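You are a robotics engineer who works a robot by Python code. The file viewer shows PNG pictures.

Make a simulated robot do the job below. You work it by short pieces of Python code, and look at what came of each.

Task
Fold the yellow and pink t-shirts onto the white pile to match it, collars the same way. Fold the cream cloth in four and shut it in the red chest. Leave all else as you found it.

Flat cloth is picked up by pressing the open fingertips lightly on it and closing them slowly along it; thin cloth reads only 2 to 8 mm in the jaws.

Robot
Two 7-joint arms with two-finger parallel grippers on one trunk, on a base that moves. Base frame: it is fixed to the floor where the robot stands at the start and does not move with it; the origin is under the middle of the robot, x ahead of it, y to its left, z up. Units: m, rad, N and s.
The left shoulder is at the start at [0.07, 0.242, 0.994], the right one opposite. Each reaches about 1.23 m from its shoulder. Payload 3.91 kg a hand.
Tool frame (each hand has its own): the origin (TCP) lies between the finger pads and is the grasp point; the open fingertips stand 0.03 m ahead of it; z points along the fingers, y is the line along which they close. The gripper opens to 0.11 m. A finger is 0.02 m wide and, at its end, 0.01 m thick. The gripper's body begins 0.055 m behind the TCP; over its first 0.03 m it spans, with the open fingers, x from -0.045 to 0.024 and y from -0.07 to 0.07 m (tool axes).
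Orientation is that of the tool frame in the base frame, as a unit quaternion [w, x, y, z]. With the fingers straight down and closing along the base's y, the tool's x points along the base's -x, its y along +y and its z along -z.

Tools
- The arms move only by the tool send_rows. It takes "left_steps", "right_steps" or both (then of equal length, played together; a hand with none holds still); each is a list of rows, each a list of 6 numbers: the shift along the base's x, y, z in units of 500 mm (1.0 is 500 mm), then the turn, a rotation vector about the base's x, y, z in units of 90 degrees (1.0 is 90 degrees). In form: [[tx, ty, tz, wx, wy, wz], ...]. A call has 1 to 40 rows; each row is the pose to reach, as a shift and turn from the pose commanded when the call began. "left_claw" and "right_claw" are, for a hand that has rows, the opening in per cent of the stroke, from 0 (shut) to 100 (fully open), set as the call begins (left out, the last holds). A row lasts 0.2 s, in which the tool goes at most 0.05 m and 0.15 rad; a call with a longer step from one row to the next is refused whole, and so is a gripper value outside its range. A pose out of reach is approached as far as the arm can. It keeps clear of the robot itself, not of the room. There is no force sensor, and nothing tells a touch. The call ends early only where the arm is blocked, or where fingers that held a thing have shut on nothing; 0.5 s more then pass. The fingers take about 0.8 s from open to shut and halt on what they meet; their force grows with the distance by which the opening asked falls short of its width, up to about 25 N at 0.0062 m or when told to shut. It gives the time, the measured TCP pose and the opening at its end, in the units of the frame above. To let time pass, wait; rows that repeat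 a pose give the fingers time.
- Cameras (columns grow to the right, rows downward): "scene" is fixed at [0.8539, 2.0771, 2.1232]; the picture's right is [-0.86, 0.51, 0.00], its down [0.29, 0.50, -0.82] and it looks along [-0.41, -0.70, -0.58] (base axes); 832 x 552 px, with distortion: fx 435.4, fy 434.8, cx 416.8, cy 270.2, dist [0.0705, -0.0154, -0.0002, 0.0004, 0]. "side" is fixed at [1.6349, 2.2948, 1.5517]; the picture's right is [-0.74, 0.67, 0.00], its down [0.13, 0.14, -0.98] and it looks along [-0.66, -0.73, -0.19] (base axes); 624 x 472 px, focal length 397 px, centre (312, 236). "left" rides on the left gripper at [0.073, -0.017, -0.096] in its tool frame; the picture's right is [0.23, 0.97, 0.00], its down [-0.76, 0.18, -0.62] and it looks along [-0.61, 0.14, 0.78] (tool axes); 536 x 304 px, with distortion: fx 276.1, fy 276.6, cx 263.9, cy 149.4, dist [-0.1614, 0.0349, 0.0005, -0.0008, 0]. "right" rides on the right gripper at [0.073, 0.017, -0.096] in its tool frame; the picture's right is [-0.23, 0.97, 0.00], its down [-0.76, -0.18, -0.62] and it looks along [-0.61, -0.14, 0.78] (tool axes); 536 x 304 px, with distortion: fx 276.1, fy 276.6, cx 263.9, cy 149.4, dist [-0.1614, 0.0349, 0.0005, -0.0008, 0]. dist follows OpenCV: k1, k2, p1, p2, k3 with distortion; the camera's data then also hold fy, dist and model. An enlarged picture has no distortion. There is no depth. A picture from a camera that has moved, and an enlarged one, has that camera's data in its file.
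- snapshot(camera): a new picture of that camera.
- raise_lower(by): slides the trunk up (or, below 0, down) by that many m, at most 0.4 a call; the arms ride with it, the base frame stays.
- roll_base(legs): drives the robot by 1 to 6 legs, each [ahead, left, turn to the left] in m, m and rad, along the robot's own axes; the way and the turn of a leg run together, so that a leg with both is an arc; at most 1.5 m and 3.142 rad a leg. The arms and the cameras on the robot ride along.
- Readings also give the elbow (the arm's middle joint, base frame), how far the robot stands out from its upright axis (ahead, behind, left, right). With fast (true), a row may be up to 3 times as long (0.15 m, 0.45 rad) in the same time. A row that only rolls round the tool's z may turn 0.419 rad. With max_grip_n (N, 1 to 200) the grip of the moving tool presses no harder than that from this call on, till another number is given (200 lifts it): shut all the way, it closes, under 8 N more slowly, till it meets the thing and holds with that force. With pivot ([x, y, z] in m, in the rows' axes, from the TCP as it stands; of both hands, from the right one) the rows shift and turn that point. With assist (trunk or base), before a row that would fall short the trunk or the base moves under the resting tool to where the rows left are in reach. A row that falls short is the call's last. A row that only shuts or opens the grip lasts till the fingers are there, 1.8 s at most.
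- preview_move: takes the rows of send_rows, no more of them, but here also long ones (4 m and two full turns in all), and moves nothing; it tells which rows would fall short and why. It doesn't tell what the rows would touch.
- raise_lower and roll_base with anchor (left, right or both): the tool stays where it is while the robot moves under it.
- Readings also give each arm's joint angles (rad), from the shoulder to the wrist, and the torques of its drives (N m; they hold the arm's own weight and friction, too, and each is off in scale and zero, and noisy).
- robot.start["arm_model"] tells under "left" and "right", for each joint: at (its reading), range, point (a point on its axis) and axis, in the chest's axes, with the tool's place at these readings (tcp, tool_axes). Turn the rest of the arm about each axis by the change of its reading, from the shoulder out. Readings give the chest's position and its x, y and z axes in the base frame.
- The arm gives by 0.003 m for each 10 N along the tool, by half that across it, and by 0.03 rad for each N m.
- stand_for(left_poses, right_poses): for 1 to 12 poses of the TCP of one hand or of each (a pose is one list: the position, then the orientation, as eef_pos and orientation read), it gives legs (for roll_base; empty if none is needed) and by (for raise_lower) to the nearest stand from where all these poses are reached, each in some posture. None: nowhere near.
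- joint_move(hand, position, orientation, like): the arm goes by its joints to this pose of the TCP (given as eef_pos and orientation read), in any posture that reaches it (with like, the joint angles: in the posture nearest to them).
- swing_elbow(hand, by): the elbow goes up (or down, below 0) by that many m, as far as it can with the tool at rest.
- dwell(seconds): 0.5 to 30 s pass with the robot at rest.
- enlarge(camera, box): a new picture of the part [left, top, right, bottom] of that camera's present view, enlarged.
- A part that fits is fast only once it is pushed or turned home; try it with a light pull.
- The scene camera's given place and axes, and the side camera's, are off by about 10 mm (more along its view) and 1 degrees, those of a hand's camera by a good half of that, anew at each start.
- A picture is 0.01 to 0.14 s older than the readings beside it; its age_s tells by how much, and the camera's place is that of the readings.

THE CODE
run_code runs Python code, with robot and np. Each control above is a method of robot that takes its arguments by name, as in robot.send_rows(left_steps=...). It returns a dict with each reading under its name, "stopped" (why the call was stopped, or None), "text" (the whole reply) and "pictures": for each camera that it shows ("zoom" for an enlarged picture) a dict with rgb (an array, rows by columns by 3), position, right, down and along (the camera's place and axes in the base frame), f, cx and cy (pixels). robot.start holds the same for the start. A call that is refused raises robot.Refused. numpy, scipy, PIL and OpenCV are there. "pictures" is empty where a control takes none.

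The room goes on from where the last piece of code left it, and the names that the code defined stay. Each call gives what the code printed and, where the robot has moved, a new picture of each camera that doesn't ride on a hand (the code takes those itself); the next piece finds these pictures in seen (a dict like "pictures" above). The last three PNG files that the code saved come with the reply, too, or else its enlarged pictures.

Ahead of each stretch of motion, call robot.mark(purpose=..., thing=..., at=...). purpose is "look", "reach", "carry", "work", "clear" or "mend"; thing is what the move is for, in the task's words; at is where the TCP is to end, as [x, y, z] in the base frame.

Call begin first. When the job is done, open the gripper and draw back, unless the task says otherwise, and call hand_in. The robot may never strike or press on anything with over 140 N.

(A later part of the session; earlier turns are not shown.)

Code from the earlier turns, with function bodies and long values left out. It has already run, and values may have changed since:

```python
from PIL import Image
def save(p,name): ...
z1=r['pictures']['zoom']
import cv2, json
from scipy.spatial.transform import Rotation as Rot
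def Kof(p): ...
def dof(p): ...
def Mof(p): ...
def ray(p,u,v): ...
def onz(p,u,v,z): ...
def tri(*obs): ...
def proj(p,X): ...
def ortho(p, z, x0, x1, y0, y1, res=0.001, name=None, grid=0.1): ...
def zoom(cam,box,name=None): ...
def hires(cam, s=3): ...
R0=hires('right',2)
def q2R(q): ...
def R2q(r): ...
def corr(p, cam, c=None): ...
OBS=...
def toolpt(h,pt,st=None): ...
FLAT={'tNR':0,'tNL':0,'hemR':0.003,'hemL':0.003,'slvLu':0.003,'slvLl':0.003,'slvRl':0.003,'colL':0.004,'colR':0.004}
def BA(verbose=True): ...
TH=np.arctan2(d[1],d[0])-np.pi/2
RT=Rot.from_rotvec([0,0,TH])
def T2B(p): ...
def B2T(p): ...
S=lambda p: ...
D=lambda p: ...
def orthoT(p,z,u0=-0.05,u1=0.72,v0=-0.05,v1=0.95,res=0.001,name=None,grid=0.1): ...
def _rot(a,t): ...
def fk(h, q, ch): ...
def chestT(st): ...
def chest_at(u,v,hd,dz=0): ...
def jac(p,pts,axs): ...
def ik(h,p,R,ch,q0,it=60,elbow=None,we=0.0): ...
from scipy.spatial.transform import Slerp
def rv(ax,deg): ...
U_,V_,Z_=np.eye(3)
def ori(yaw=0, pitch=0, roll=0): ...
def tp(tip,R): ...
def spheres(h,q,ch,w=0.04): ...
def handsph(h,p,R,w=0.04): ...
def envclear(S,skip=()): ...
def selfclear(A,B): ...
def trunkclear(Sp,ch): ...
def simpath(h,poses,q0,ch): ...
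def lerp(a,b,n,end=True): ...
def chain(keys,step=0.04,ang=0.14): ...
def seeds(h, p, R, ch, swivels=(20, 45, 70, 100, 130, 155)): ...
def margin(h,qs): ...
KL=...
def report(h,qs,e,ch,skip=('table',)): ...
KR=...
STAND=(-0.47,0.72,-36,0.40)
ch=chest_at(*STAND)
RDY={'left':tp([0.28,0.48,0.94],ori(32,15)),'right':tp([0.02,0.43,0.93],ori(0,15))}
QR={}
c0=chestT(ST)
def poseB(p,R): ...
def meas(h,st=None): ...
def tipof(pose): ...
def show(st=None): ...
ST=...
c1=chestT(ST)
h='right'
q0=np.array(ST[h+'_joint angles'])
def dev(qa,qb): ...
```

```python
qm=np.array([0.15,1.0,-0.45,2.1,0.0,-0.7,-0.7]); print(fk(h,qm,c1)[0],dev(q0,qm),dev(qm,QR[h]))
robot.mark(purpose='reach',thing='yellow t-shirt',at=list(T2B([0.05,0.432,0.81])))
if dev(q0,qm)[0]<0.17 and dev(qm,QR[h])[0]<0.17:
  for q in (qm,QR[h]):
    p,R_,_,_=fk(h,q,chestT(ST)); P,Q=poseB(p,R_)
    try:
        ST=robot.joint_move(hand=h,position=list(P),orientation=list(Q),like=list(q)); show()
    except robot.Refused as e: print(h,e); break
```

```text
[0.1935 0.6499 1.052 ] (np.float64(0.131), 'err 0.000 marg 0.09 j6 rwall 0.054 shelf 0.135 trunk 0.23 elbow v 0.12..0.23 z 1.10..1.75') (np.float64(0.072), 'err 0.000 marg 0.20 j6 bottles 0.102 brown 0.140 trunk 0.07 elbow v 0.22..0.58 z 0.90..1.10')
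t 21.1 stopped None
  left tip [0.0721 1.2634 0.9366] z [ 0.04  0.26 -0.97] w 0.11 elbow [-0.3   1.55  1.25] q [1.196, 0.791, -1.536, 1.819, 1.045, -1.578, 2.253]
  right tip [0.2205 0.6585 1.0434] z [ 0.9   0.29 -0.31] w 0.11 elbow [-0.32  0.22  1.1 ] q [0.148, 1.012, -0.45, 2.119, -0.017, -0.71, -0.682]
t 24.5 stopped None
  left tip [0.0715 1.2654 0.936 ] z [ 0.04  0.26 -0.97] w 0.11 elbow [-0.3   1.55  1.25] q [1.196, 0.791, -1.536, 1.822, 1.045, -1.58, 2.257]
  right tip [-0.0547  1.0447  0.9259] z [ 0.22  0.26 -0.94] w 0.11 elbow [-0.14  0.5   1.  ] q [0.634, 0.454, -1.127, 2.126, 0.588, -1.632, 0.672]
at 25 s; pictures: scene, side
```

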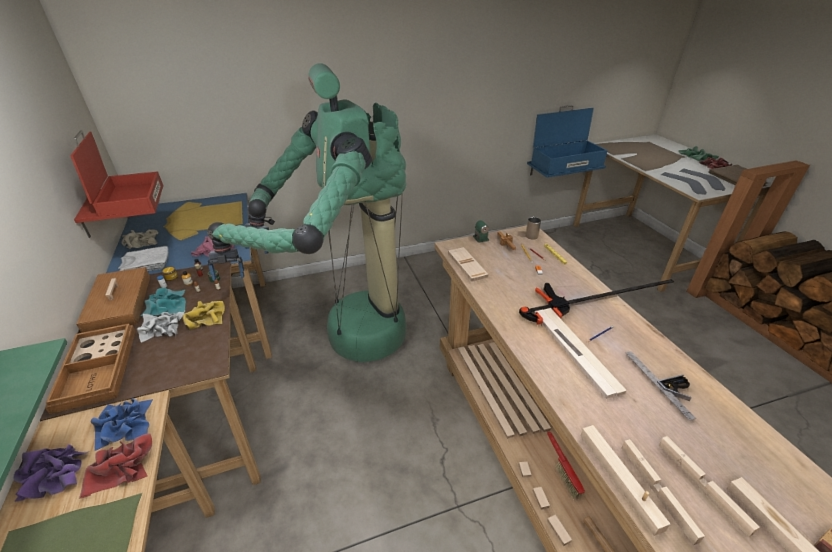

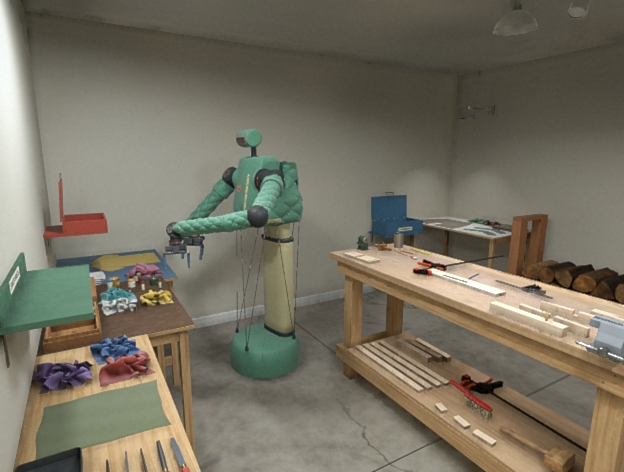

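```python
ST=robot.swing_elbow(hand='right',by=-0.10); show(); print(ST['text'][:300])
for h,K in(('left',KL),('right',KR)):
    q=np.array(ST[h+'_joint angles']); p,R_,_,_=fk(h,q,ch)
    qs,e=simpath(h,chain([(p,R_)]+K,0.06,0.3),q,ch); print(h,np.round(q,2),report(h,qs,e,ch))
```

```text
t 26.2 stopped None
  left tip [0.0718 1.2651 0.9359] z [ 0.04  0.26 -0.97] w 0.11 elbow [-0.3   1.54  1.25] q [1.196, 0.787, -1.538, 1.819, 1.045, -1.58, 2.257]
  right tip [-0.0546  1.0445  0.9256] z [ 0.22  0.26 -0.94] w 0.11 elbow [-0.29  0.58  0.9 ] q [0.305, 0.232, -0.766, 2.124, 0.337, -1.813, 0.3]
clock: 26.2
left_eef_pos: [0.7506, 0.2391, 0.9649]
left_orientation: [0.107, -0.555, 0.822, 0.075]
left_grip_width: 0.11
left_joint angles: [1.196, 0.787, -1.538, 1.819, 1.045, -1.58, 2.257]
left_joint torques: [47.17, 3.6, 26.89, 4.04, -0.01, -0.26, 0.12]
left_elbow: [0.45, 0.6, 1.246]
right_eef_po
left [ 1.2   0.79 -1.54  1.82  1.04 -1.58  2.26] err 0.000 marg 0.29 j6 shelf 0.040 rwall 0.049 trunk 0.18 elbow v 0.56..0.95 z 1.13..1.25
right [ 0.3   0.23 -0.77  2.12  0.34 -1.81  0.3 ] err 0.000 marg 0.19 j6 rwall 0.101 shelf 0.333 trunk 0.06 elbow v 0.19..0.32 z 0.88..0.95
at 26 s; pictures: scene, side
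```

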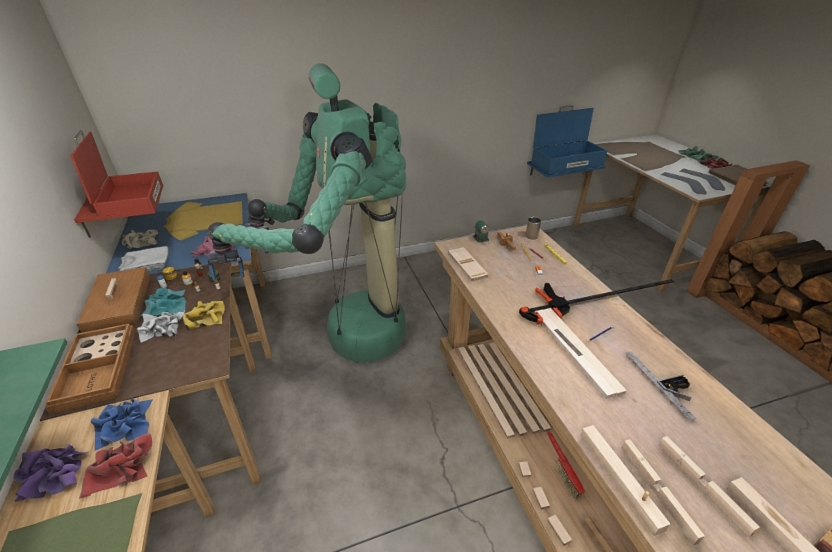

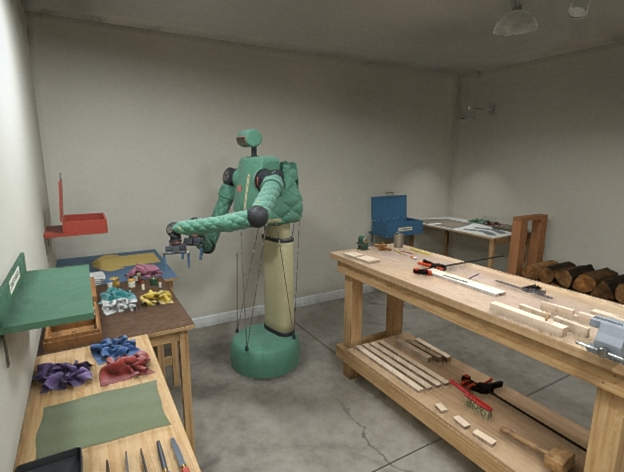

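```python
def baseT(st=None):
    st=st or ST; x,y,hd=st['robot x, y, heading']; p=B2T([x,y,0]); return p[0],p[1],np.degrees(hd-TH)
def leg_to(u,v,hd):
    u0,v0,h0=baseT(); th=np.radians(hd-h0); d=rv(Z_,-h0)@np.array([u-u0,v-v0,0])
    d=rv(Z_,-np.degrees(th)/2)@d*((th/2)/np.sin(th/2) if abs(th)>1e-6 else 1)
    return [float(d[0]),float(d[1]),float(th)]
LA=hires('left',2); RA=hires('right',2)
lg=leg_to(*STAND[:3]); print(lg)
robot.mark(purpose='reach',thing='yellow t-shirt',at=list(T2B([0.28,0.48,0.97])))
ST=robot.roll_base(legs=[lg]); show(); print(baseT())
LB=hires('left',2); RB=hires('right',2)
save(LB,'a.png'); save(RB,'b.png')
```

```text
[0.17340789845299412, -0.11624817699028464, -0.8476368910501112]
t 28.9 stopped None
  left tip [0.2863 0.4726 0.9367] z [ 0.22  0.14 -0.97] w 0.11 elbow [0.25 0.94 1.25] q [1.196, 0.791, -1.536, 1.822, 1.045, -1.58, 2.257]
  right tip [0.0369 0.4216 0.9262] z [ 0.33  0.   -0.94] w 0.11 elbow [-0.46  0.29  0.9 ] q [0.307, 0.232, -0.77, 2.126, 0.335, -1.813, 0.304]
(np.float64(-0.46461741672397283), np.float64(0.7148530180207675), np.float64(-36.36457928741055))
at 29 s; pictures: scene, side, a.png, b.png
```

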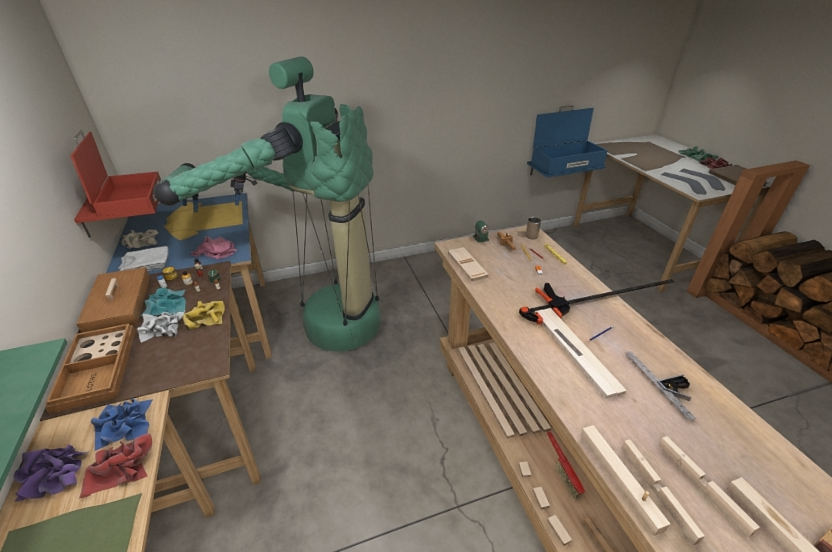

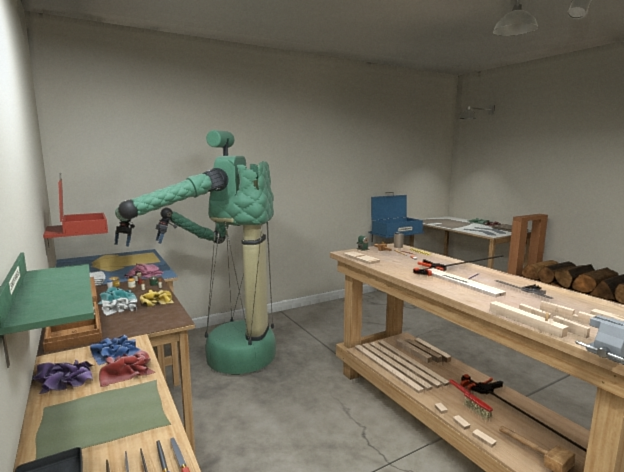

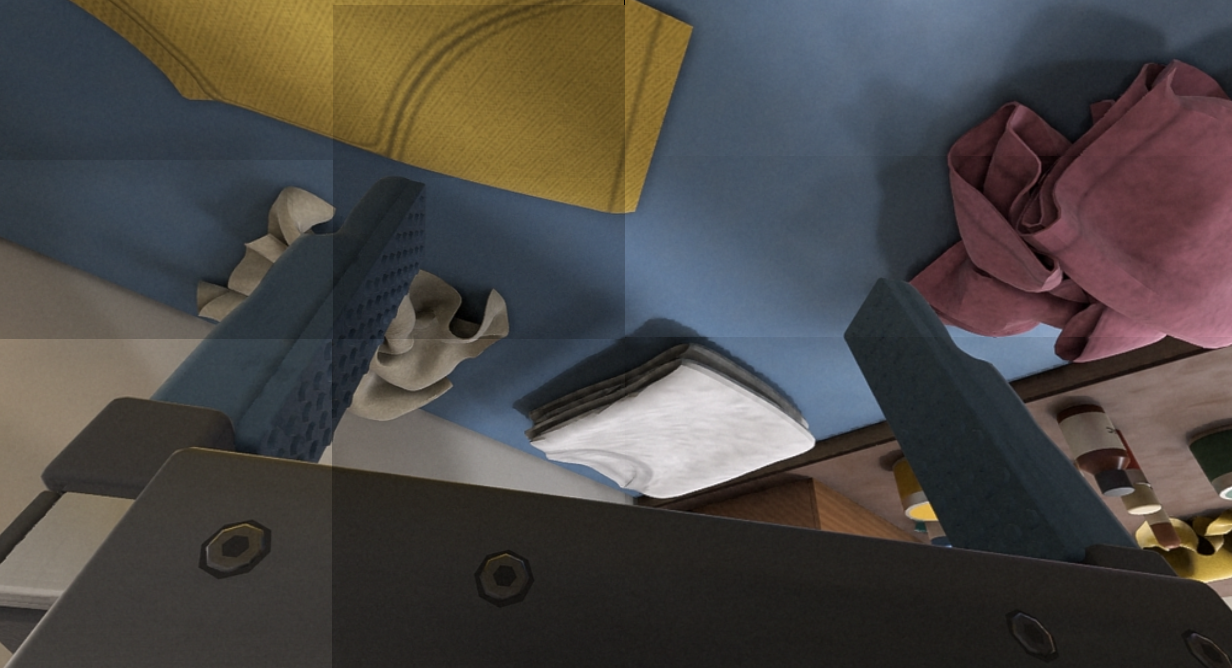

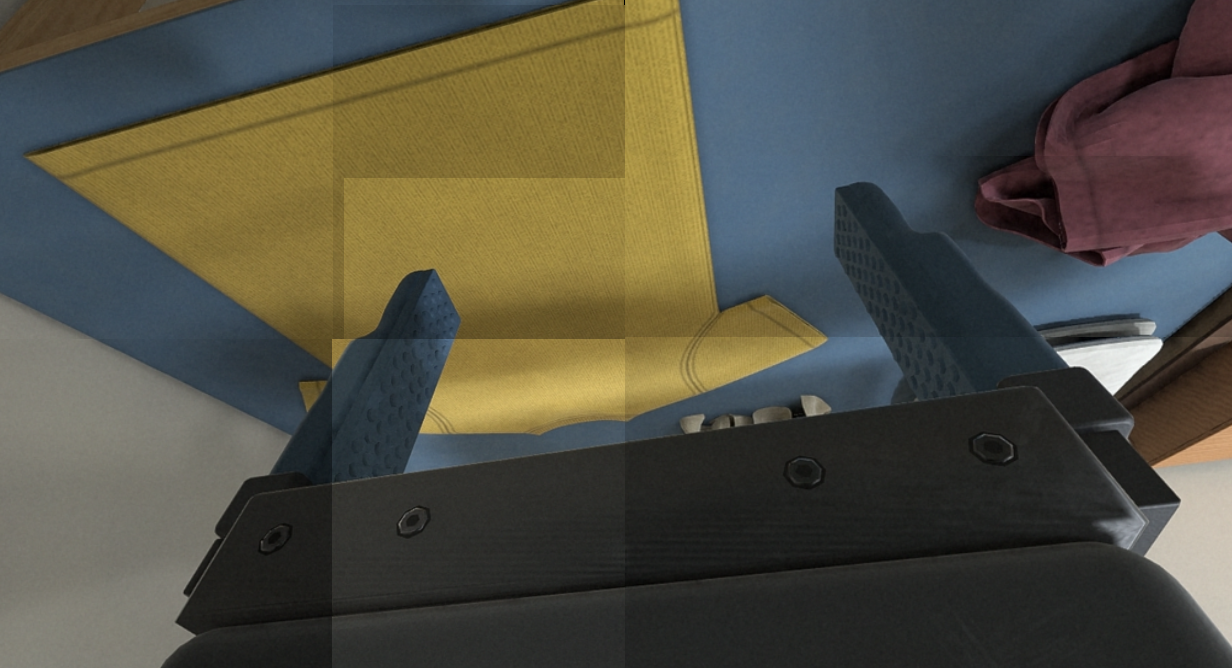

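```python
OBS['slvLl']+=[('left',LB,692,28),('right',RB,767,295)]
OBS['slvLu']+=[('left',LB,636,212),('right',RB,828,341)]
OBS['colL']+=[('left',LB,186,98)]
OBS['hemR']+=[('right',RB,25,154)]
OBS['colR']+=[('right',RB,540,435)]
OBS['slvRl']=[('right',R0,387,268),('right',RB,300,382),('scene',z1,479,152)]
OBS['pitL']=[('right',R0,647,275),('right',RB,718,312)]; FLAT['pitL']=0.004
zt,PTS2=BA()
for n in PTS2: print(n,B2T(PTS2[n]))
a=orthoT(corr(LB,'left'),zt+0.003,0.0,0.7,0.1,0.9); b=orthoT(corr(RB,'right'),zt+0.003,0.0,0.7,0.1,0.9)
Image.fromarray(np.hstack([a,b])).save('a.png')
save(LA,'b.png'); save(RA,'c.png')
```

```text
tNR [ 0.4085 -0.9793  0.7789] [-0.1  0.5  0.3  0.2  0.4 -0.1 -0. ]
tNL [ 0.6037 -0.1041  0.7778] [ 0.1 -0.7 -1.7  0.1  0.  -1.1 -0.8]
hemR [ 0.4706 -0.8569  0.7828] [-0.9 -0.1  0.5  0.1  0.2  0.7  0.3  0.   0.6]
hemL [ 0.543  -0.5355  0.7821] [-0.  -0.6 -0.2  0.2 -0.5 -0.   0.2]
slvLu [ 0.8929 -0.5172  0.7828] [-0.7 -0.1  0.5  0.1  0.4 -0.   0.2  0.2 -0.9 -0.   1.  -0.5  0.6]
slvLl [ 0.7943 -0.5522  0.7817] [-1.2  0.5 -1.6  0.7 -0.9 -0.5  0.7 -0.4  0.2  0.1 -0.1]
slvRl [ 0.7054 -0.9521  0.781 ] [ 0.1  0.2  0.2  0.1  0.5 -1.3 -0.6]
colL [ 0.9566 -0.7413  0.7832] [-2.4  0.3 -0.6  0.  -0.1 -0.4  0.4 -0.3  0.2]
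colR [ 0.9285 -0.8437  0.7833] [ 0.5 -1.7 -0.7  0.6  0.1 -0.1 -0.6  0.3  0.3]
brown [ 0.6988 -0.1304  0.7954] [ 0.2  1.2  0.9 -1.   0.   1.4]
green [0.8015 0.0165 0.8434] [-0.4 -0.5 -0.   0.1 -0.2 -0.6  0.5  0.2]
cream [ 0.8556 -0.0616  0.8647] [ 0.1  0.3  0.1 -0.1  0.2  0.3 -0.1  0. ]
dark [ 0.8512 -0.1165  0.8637] [ 0.8  0.3 -0.3 -0.1  0.1  0.9 -0.7 -0.5]
black [ 0.9163 -0.0197  0.8677] [ 0.1  0.4  0.3 -0.4  0.3  1.  -0.4  0.6]
bees [ 0.981  -0.1206  0.8439] [ 0.5  0.4 -0.5 -0.4 -0.   0. ]
blue [ 1.0222 -0.0529  0.8564] [-0.1  0.2  0.3 -0.  -0.2  0.2]
pitL [ 0.7968 -0.5924  0.7824] [-0.8 -0.8  0.5  0.5 -0.4]
scene [-0.0171 -0.2943]
scene [ 0.3956 -0.1093]
side [ 0.2339 -0.2458]
side [-0.294   0.2635]
side [-0.155  -0.3268]
right [-1.6118 -0.4683]
right [ 0.212  -0.3034]
right [ 0.1525 -0.2006]
left [-0.1132  0.2203]
left [-0.1801 -0.418 ]
left [-0.7298  1.3499]
zt 0.7789008100107678 0.0013757522702122684
{'scene': array([ 0.0031, -0.006 , -0.0072,  0.0005,  0.0094,  0.008 ]), 'side': array([ 0.0021,  0.0031, -0.0018, -0.0098,  0.0052, -0.0035]), 'left': array([-0.0092, -0.0039,  0.0113, -0.0041, -0.0027,  0.0044]), 'right': array([-0.0027,  0.0004, -0.0135, -0.0054, -0.0068, -0.0038])}
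tNR [ 0.0006 -0.0062  0.7789]
tNL [0.0016 0.8905 0.7778]
hemR [0.0347 0.1267 0.7828]
hemL [0.0358 0.4562 0.7821]
slvLu [0.3734 0.5499 0.7828]
slvLl [0.2847 0.4943 0.7817]
slvRl [0.2846 0.0846 0.781 ]
colL [0.4842 0.3449 0.7832]
colR [0.4789 0.2388 0.7833]
brown [0.1001 0.8854 0.7954]
green [0.1686 1.0511 0.8434]
cream [0.2384 0.9866 0.8647]
dark [0.2459 0.932  0.8637]
black [0.2885 1.0406 0.8677]
bees [0.3735 0.9561 0.8439]
blue [0.3991 1.0311 0.8564]
pitL [0.2958 0.4556 0.7824]
at 29 s; pictures: a.png, b.png, c.png
```

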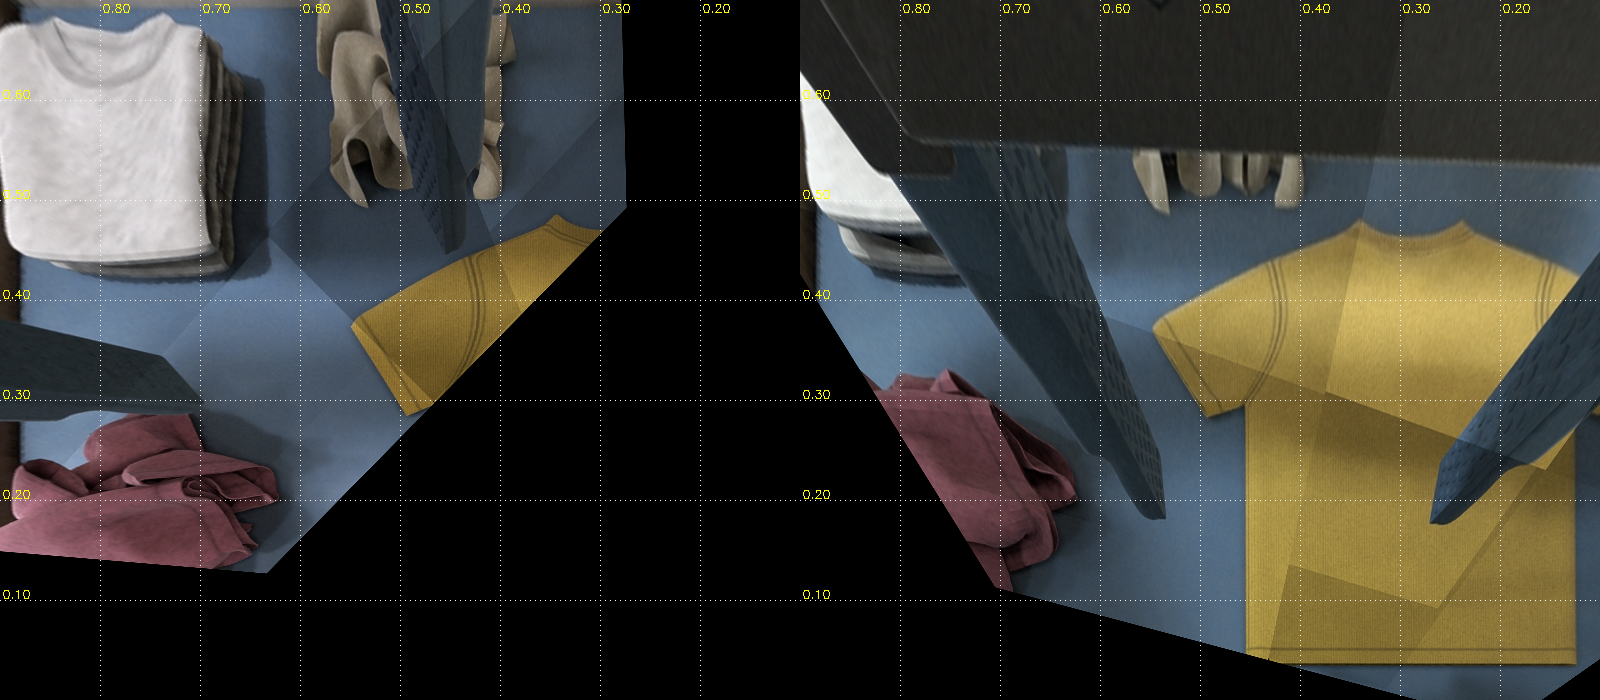

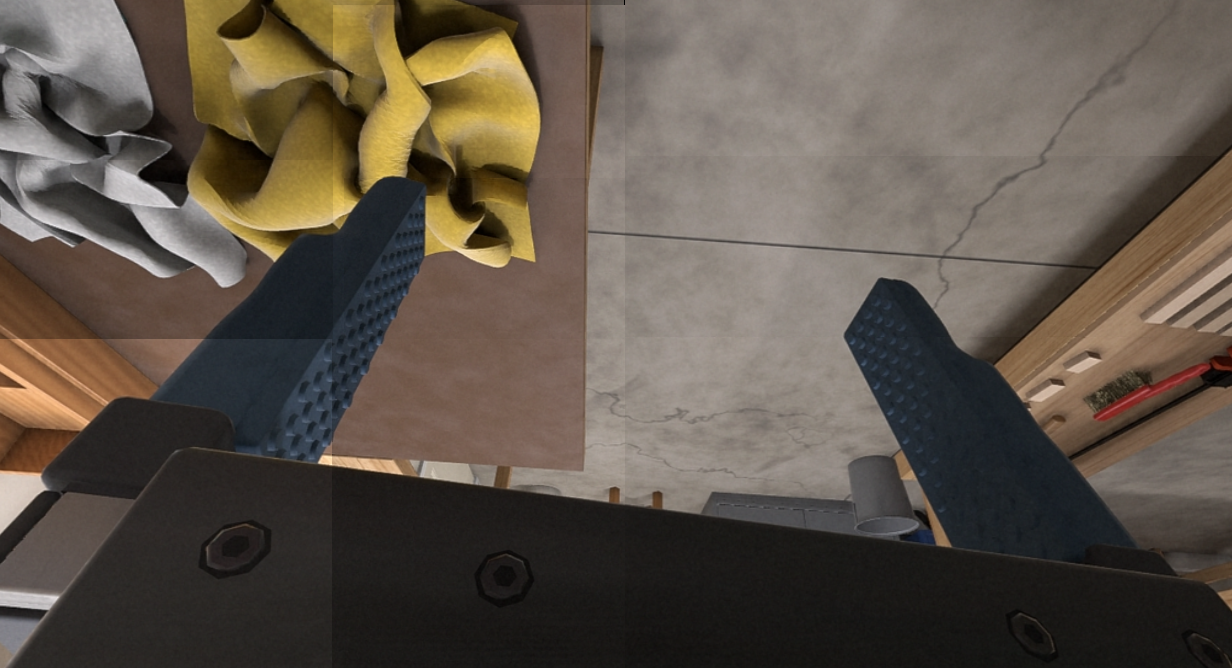

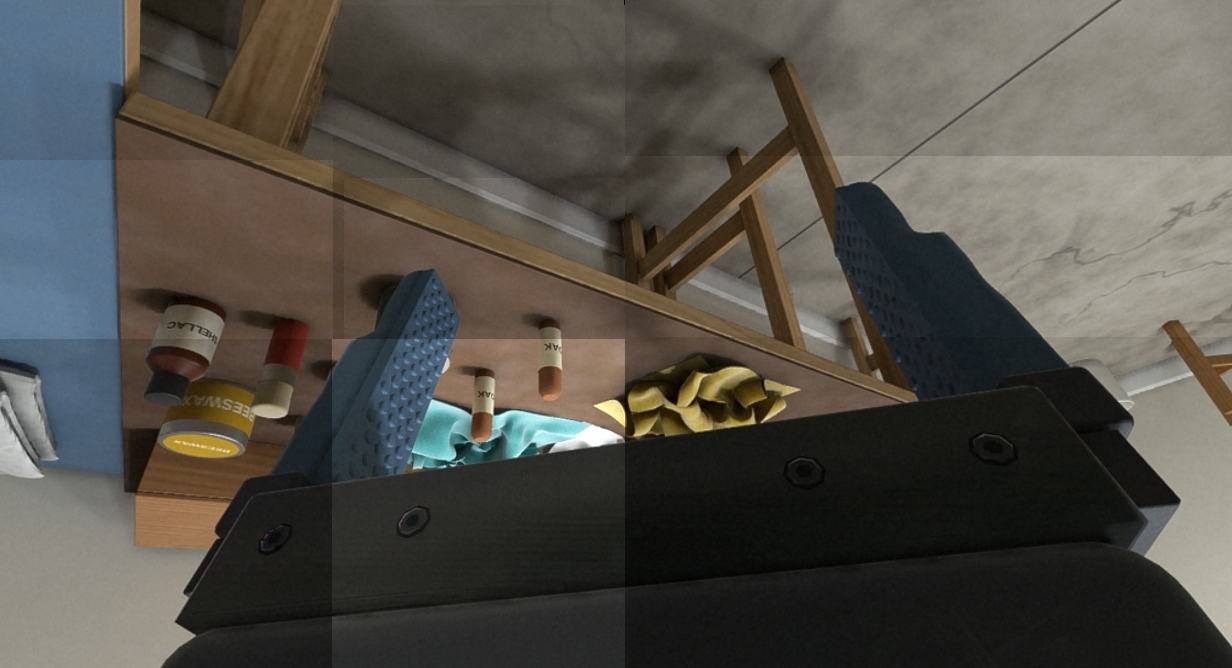

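```python
from scipy.interpolate import PchipInterpolator
from scipy.spatial.transform import RotationSpline
ZT=0.779
CMD={}; W={'left':0.11,'right':0.11}
def sync(hs=('left','right')):
    for h in hs: CMD[h]=meas(h)
sync()
def traj(keys,v=0.04,w=0.125,nmin=2,ease=True):
    # keys: {hand:[pose,...]} of equal length, from CMD on; smooth, shared timing
    K={h:[CMD[h]]+list(k) for h,k in keys.items()}; m=len(next(iter(K.values())))
    seg=[max(max(np.linalg.norm(k[i+1][0]-k[i][0])/v,Rot.from_matrix(k[i+1][1]@k[i][1].T).magnitude()/w,0.05) for k in K.values()) for i in range(m-1)]
    s=np.concatenate([[0],np.cumsum(seg)]); F={}
    for h,k in K.items():
        F[h]=(PchipInterpolator(s,np.array([x[0] for x in k])),Slerp(s,Rot.from_matrix([x[1] for x in k])))
    n=max(nmin,int(np.ceil(s[-1]))+(2 if ease else 0))
    while True:
        wt=np.ones(n)
        if ease and n>=4: wt[0]=0.45;wt[-1]=0.3;wt[1]=0.85;wt[-2]=0.7
        ts=np.minimum(np.cumsum(wt)/wt.sum()*s[-1],s[-1]); out={h:[(f[0](t),f[1](t).as_matrix()) for t in ts] for h,f in F.items()}
        ok=all(np.linalg.norm(a[0]-b[0])<0.049 and Rot.from_matrix(a[1]@b[1].T).magnitude()<0.147 for h in out for a,b in zip([CMD[h]]+out[h],out[h]))
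        if ok: return out
        n+=1
def rows(h,poses):
    c=CMD[h]; return [[float(x) for x in np.concatenate([RT.apply(p-c[0])/0.5,RT.apply(Rot.from_matrix(R@c[1].T).as_rotvec())/(np.pi/2)])] for p,R in poses]
def check(T,skip=('table',),pr=True):
    ch=chestT(ST); Q={}; n=len(next(iter(T.values())))
    for h in('left','right'):
        q=np.array(ST[h+'_joint angles'])
        if h in T:
            off=fk(h,q,ch)[0]-meas(h)[0]
            Q[h],e=simpath(h,[(p+off,R) for p,R in T[h]],q,ch)
            if pr: print(h,n,'rows',report(h,Q[h],e,ch,skip),'q',np.round(Q[h][-1],2),'handtable %.3f'%min(envclear(handsph(h,p,R,W[h]))['table'] for p,R in T[h]))
        else: Q[h]=[q]*n
    sc=[selfclear(spheres('left',a,ch,W['left']),spheres('right',b,ch,W['right'])) for a,b in zip(Q['left'],Q['right'])]
    if pr: print('arms apart %.3f at row %d'%(min(sc),np.argmin(sc)))
    return Q
def preview(T): return robot.preview_move(**{h+'_steps':rows(h,T[h][:40]) for h in T})['text']
def run(T,lw=None,rw=None,quiet=False,**kw):
    global ST
    n=len(next(iter(T.values()))); k=int(np.ceil(n/40)); cuts=np.linspace(0,n,k+1).astype(int)
    for a,b in zip(cuts,cuts[1:]):
        args={h+'_steps':rows(h,T[h][a:b]) for h in T}
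        if a==0:
            for h,x in(('left',lw),('right',rw)):
                if x is not None: args[h+'_claw']=float(np.clip(x/0.11*100,0,100)); W[h]=x
        ST=robot.send_rows(**args,**kw)
        if ST['stopped']:
            print('STOPPED',ST['text']); sync(list(T)); return False
        for h in T: CMD[h]=T[h][b-1]
    if not quiet: show()
    for h in T:
        m=meas(h); print('   dev',h,np.round((m[0]-CMD[h][0])*1000,1),'mm %.3f rad'%Rot.from_matrix(m[1]@CMD[h][1].T).magnitude(),'w',ST[h+'_grip_width'])
    return True
def hold(hs,n=3): return {h:[CMD[h]]*n for h in hs}
def tau(h): return np.array(ST[h+'_joint torques'])
def force(h,t0):
    p,R,pts,axs=fk(h,ST[h+'_joint angles'],chestT(ST)); J=jac(p,pts,axs)[:3]
    return -np.linalg.lstsq(J.T,tau(h)-t0,rcond=None)[0]
def mark(purpose,thing,tip): robot.mark(purpose=purpose,thing=thing,at=[float(x) for x in T2B(tip)+[0,0,0.03]])
def handpics(name='h.png',hs=('left','right'),s=1.5):
    ims=[]; P={}
    for h in hs:
        P[h]=corr(robot.snapshot(camera=h)['pictures'][h],h); ims.append(cv2.resize(P[h]['rgb'][::-1,::-1],None,fx=s,fy=s,interpolation=cv2.INTER_CUBIC))
    Image.fromarray(np.hstack(ims)).save(name); return P
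def scenepic(name='s.png',box=(110,170,290,290)): return corr(zoom('scene',box,name),'scene')
def sidepic(name='d.png',box=(60,190,200,296)): return corr(zoom('side',box,name),'side')
gL=np.array([0.343,0.499]); gR=np.array([0.052,0.431])
oL=ori(32,12); oR=ori(0,12)
T=traj({'left':[tp([gL[0]-0.01,gL[1]-0.004,0.84],oL),tp([*gL,0.789],oL)],'right':[tp([*gR,0.84],oR),tp([*gR,0.789],oR)]},v=0.03)
check(T); print(preview(T))
mark('reach','yellow t-shirt',[*gL,0.782])
run(T,lw=0.04,rw=0.036)
T0={h:tau(h) for h in CMD}
P=handpics(); scenepic()
```

```text
left 8 rows err 0.000 marg 0.44 j6 shelf 0.033 bottles 0.224 trunk 0.28 elbow v 0.94..0.95 z 1.19..1.24 q [ 1.07  0.77 -1.57  1.57  1.   -1.33  2.12] handtable 0.052
right 8 rows err 0.000 marg 0.19 j6 rwall 0.225 shelf 0.313 trunk 0.06 elbow v 0.29..0.31 z 0.89..0.90 q [ 0.27  0.21 -0.83  1.88  0.3  -1.68  0.27] handtable 0.052
arms apart 0.137 at row 0
every row is in reach
t 31.6 stopped None
  left tip [0.3417 0.496  0.7888] z [ 0.18  0.12 -0.98] w 0.0405 elbow [0.23 0.94 1.19] q [1.058, 0.763, -1.56, 1.574, 0.986, -1.339, 2.121]
  right tip [0.0521 0.4298 0.7888] z [ 0.21  0.   -0.98] w 0.0364 elbow [-0.47  0.31  0.88] q [0.269, 0.215, -0.831, 1.881, 0.297, -1.677, 0.274]
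   dev left [-1.3 -3.1 -0.2] mm 0.005 rad w 0.0405
   dev right [-0.  -1.2 -0.2] mm 0.006 rad w 0.0364
at 32 s; pictures: scene, side, h.png, s.png
```

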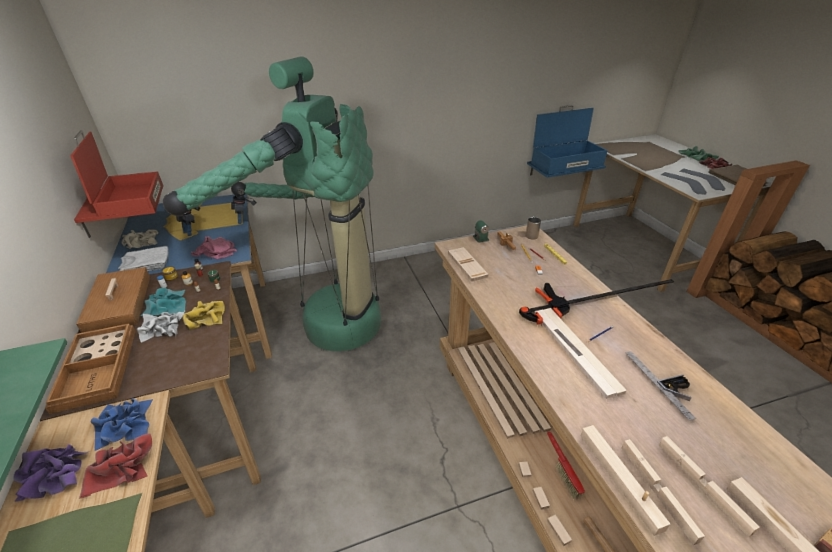

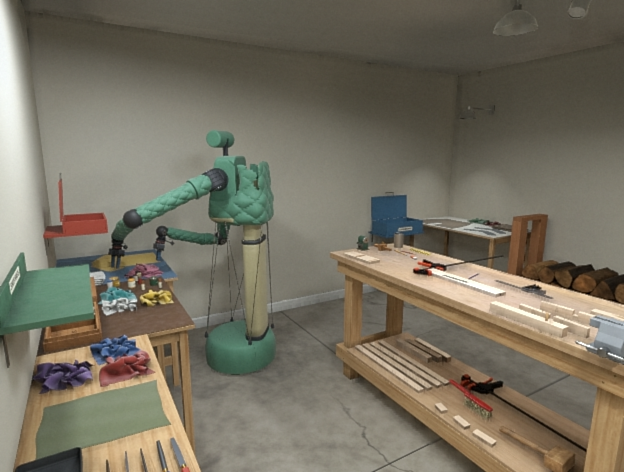

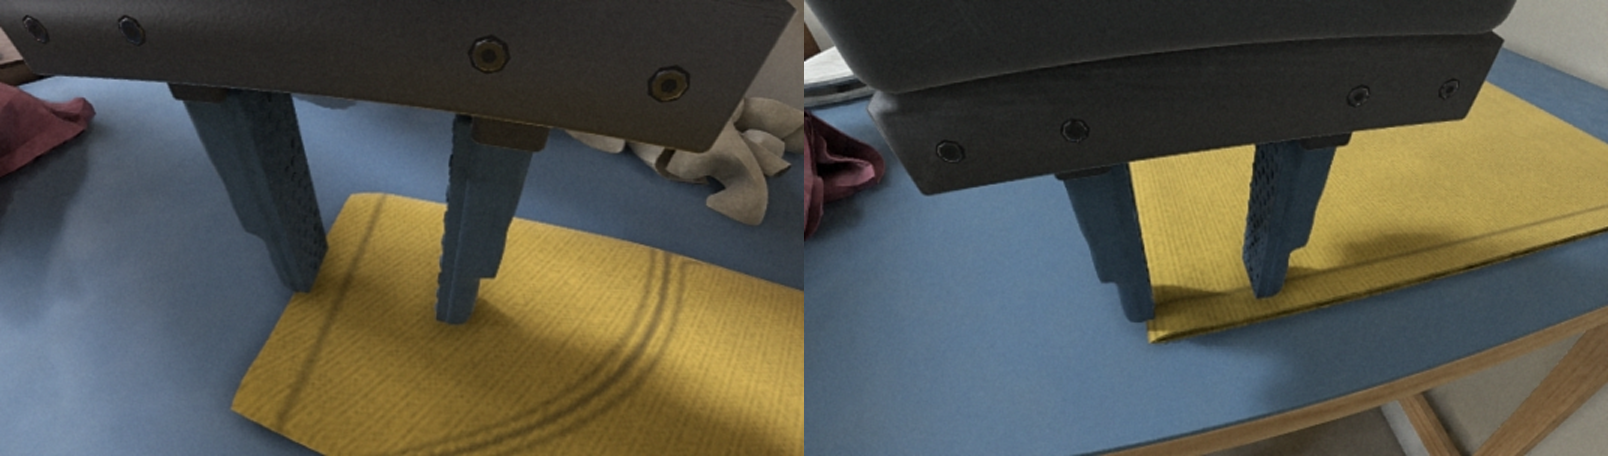

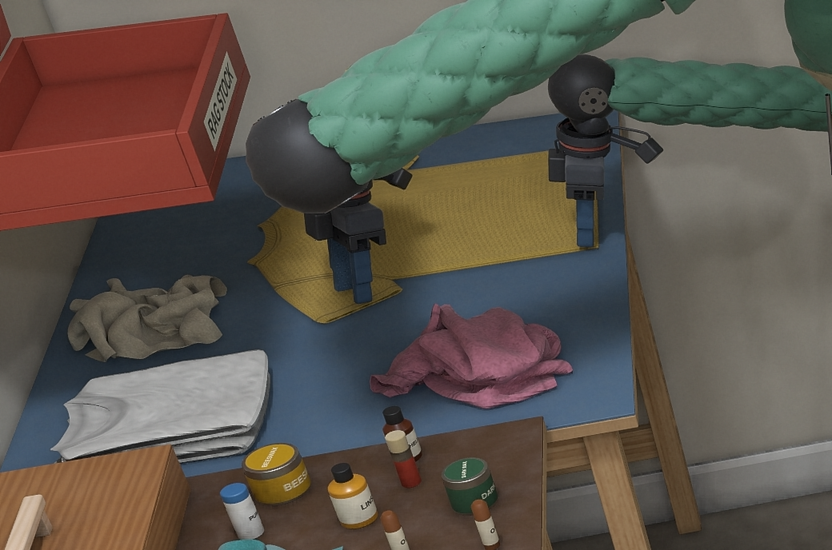

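```python
def hp(P,x,y,z,s=1.5):
    # pixel of the side-by-side flipped picture -> table point
    hs=list(P); w=536*s; h=hs[int(x//w)]; x=x%w
    return B2T(onz(P[h],535-((x+.5)/s-.5),303-((y+.5)/s-.5),z))
def hray(P,x,y,s=1.5):
    hs=list(P); w=536*s; h=hs[int(x//w)]; x=x%w
    return (P[h],535-((x+.5)/s-.5),303-((y+.5)/s-.5))
for xy in [(1147,343),(232,407),(351,196)]: print(hp(P,*xy,0.782))
print(B2T(tri(hray(P,232,407),(corr(LB,'left'),692,28))[0]),B2T(tri(hray(P,351,196),(corr(LB,'left'),636,212))[0]))
for h in P:
    m=meas(h); w=ST[h+'_grip_width']
    for sgn in(1,-1):
        X=m[0]+m[1]@[0.01,sgn*w/2,0.03]; uv=proj(P[h],T2B(X))[0]; print(h,X,(535-uv[0])*1.5+(804 if h=='right' else 0),(303-uv[1])*1.5)
zl=zoom('left',[200,50,380,152],'a.png'); zr=zoom('right',[200,50,380,152],'b.png')
```

```text
[0.0359 0.4541 0.782 ]
[0.2846 0.4933 0.782 ]
[0.371  0.5472 0.782 ]
[0.2849 0.494  0.7815] [0.3774 0.5551 0.7751]
left [0.3227 0.508  0.7867] 311.4295572286002 293.86787570920876
left [0.3442 0.4737 0.7866] 436.6107683599256 319.85071796047123
right [0.0424 0.4481 0.7867] 1159.035566433599 317.4619713157741
right [0.0423 0.4117 0.7866] 1255.2737258934703 297.8184216570536
at 32 s; pictures: a.png, b.png
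```

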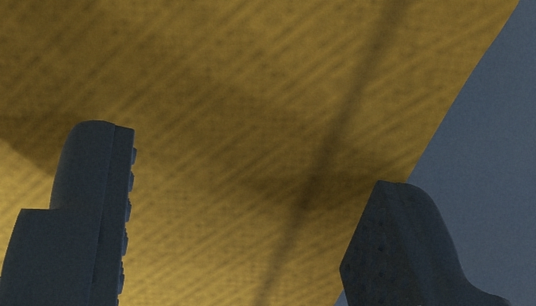

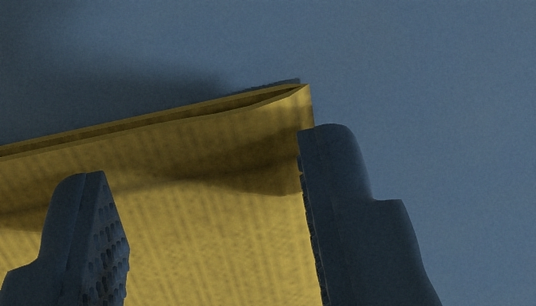

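```python
gR=np.array([0.052,0.428])
T=traj({'left':[tp([*gL,0.7805],oL)],'right':[tp([*gR,0.7805],oR)]},v=0.004,nmin=3,ease=False)
run(T)
for h in CMD: print(h,force(h,T0[h]),tau(h)-T0[h])
P=handpics()
```

```text
t 32.6 stopped None
  left tip [0.3421 0.4958 0.784 ] z [ 0.18  0.11 -0.98] w 0.0405 elbow [0.23 0.93 1.19] q [1.059, 0.757, -1.573, 1.559, 0.99, -1.325, 2.119]
  right tip [0.0521 0.4267 0.7839] z [ 0.21 -0.   -0.98] w 0.0362 elbow [-0.47  0.31  0.89] q [0.269, 0.218, -0.831, 1.869, 0.297, -1.663, 0.269]
   dev left [-0.9 -3.2  3.5] mm 0.004 rad w 0.0405
   dev right [-0.1 -1.3  3.4] mm 0.007 rad w 0.0362
left [ 0.07   -0.0277  7.8362] [-5.06 -0.23 -4.39 -1.07  0.18  0.25 -0.06]
right [-0.7218  1.2122  8.4688] [-3.46  3.01 -0.99 -4.44 -0.08 -0.39  0.  ]
at 33 s; pictures: scene, side, h.png
```

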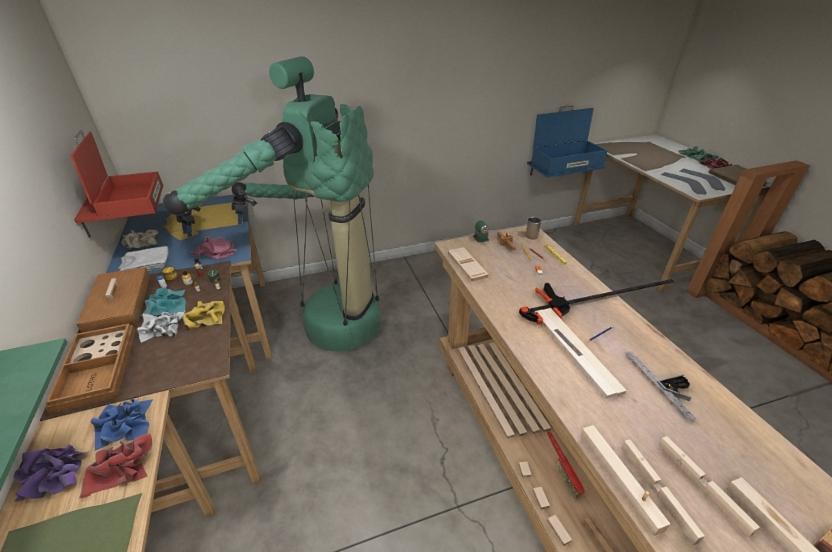

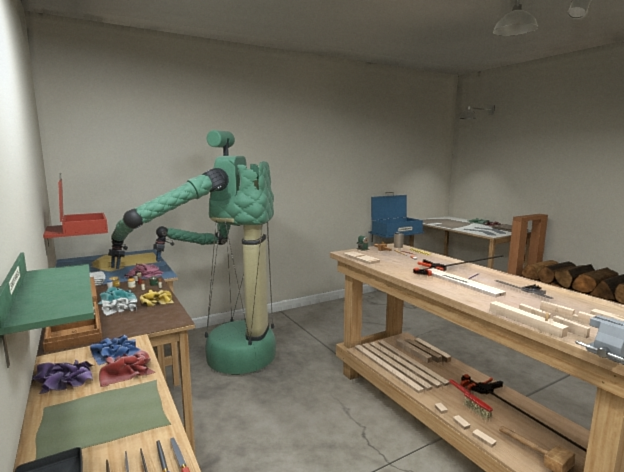

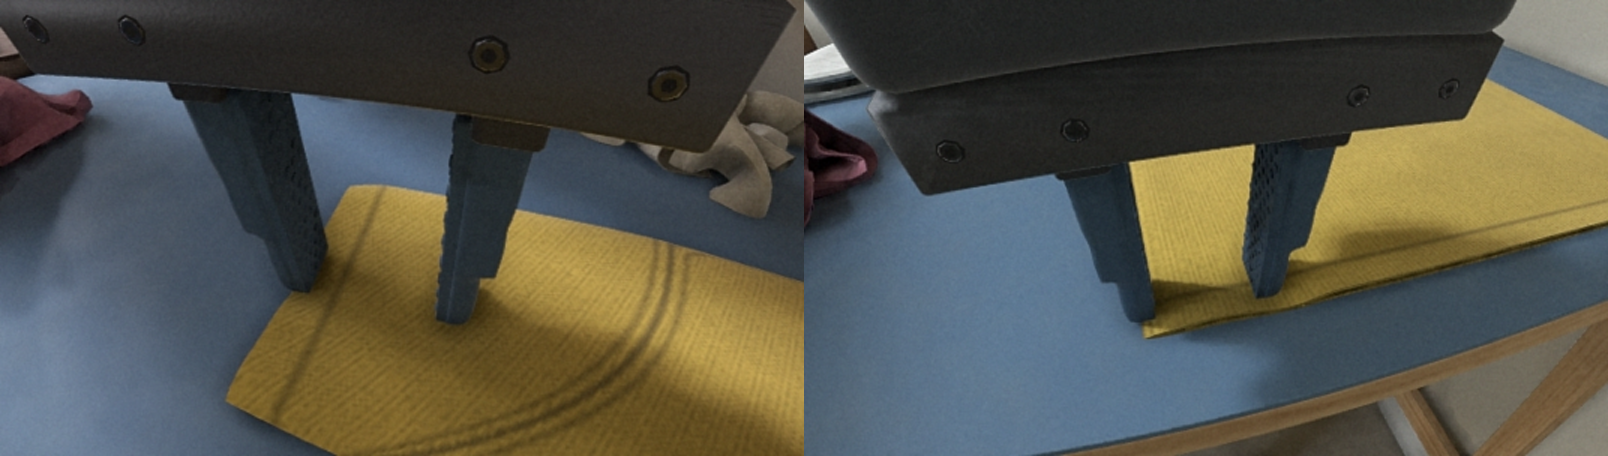

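```python
T={'left':[tp([*gL,0.782],oL)]*6,'right':[tp([*gR,0.782],oR)]*6}
mark('work','yellow t-shirt',[*gL,0.782])
run(T,lw=0,rw=0,max_grip_n=7.5)
for h in CMD: print(h,force(h,T0[h]))
P=handpics(); scenepic()
```

```text
t 34.6 stopped None
  left tip [0.3418 0.4963 0.7843] z [ 0.18  0.11 -0.98] w 0.0155 elbow [0.23 0.94 1.19] q [1.058, 0.759, -1.569, 1.564, 0.99, -1.326, 2.121]
  right tip [0.0525 0.4254 0.7839] z [ 0.2  -0.   -0.98] w 0.0128 elbow [-0.47  0.31  0.89] q [0.272, 0.216, -0.829, 1.868, 0.3, -1.672, 0.265]
   dev left [-1.1 -2.8  2.3] mm 0.003 rad w 0.0155
   dev right [ 0.6 -2.5  2. ] mm 0.004 rad w 0.0128
left [0.9403 0.1748 5.2568]
right [-0.8485  0.1294  6.6709]
at 35 s; pictures: scene, side, h.png, s.png
```

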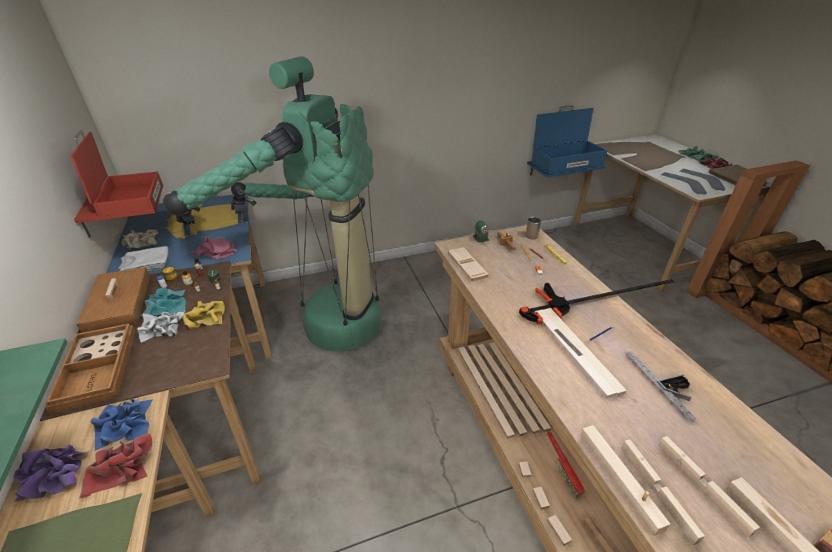

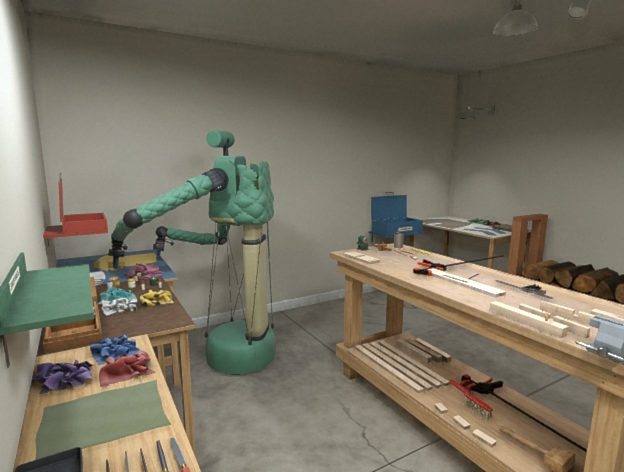

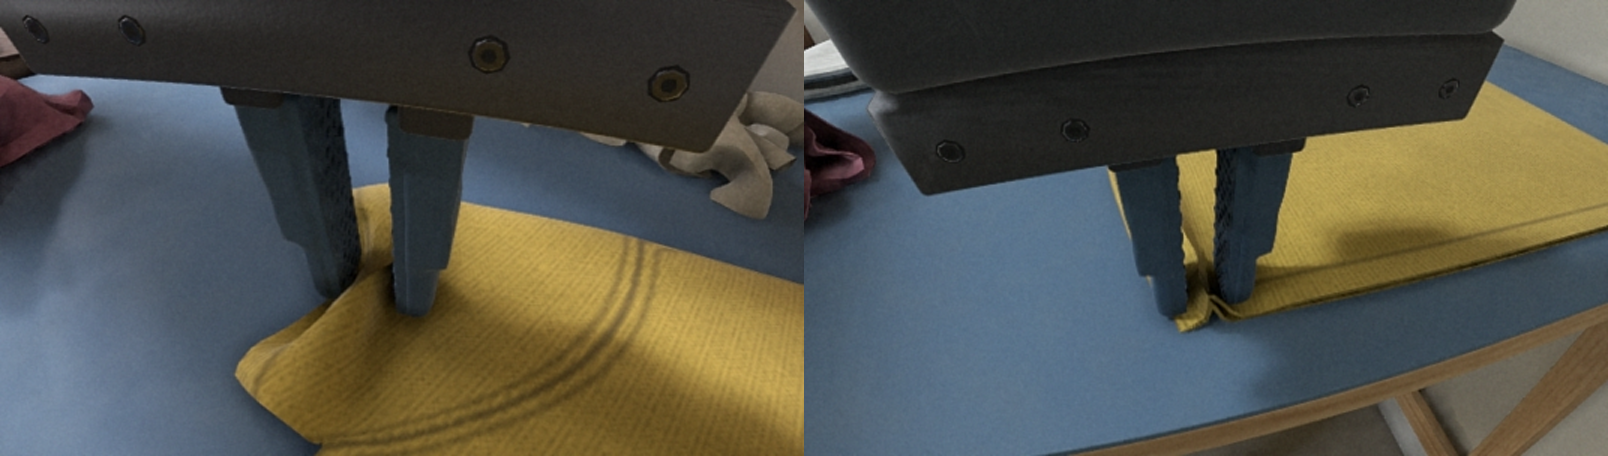

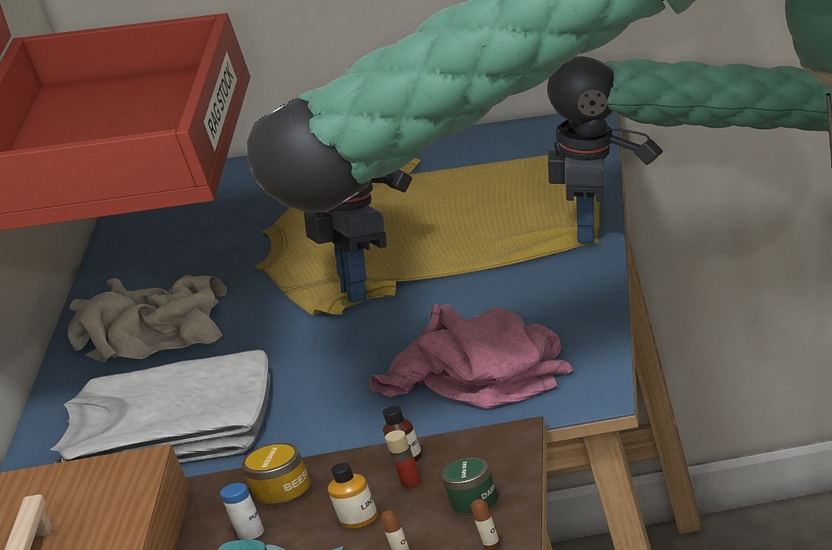

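```python
T={'left':[tp([*gL,0.783],oL)]*4,'right':[tp([*gR,0.783],oR)]*4}
run(T,lw=0,rw=0,max_grip_n=200)
P=handpics(); sp=scenepic(); orthoT(sp,0.783,name='o.png')
```

```text
t 36.4 stopped None
  left tip [0.3423 0.4957 0.7842] z [ 0.17  0.11 -0.98] w 0.004 elbow [0.23 0.94 1.19] q [1.058, 0.759, -1.567, 1.562, 0.995, -1.326, 2.117]
  right tip [0.0523 0.4258 0.7841] z [ 0.2  -0.   -0.98] w 0.0059 elbow [-0.47  0.31  0.89] q [0.272, 0.216, -0.829, 1.868, 0.3, -1.674, 0.267]
   dev left [-0.5 -3.3  1.3] mm 0.007 rad w 0.004
   dev right [ 0.4 -2.2  1.2] mm 0.004 rad w 0.0059
at 36 s; pictures: scene, side, h.png, s.png, o.png
```

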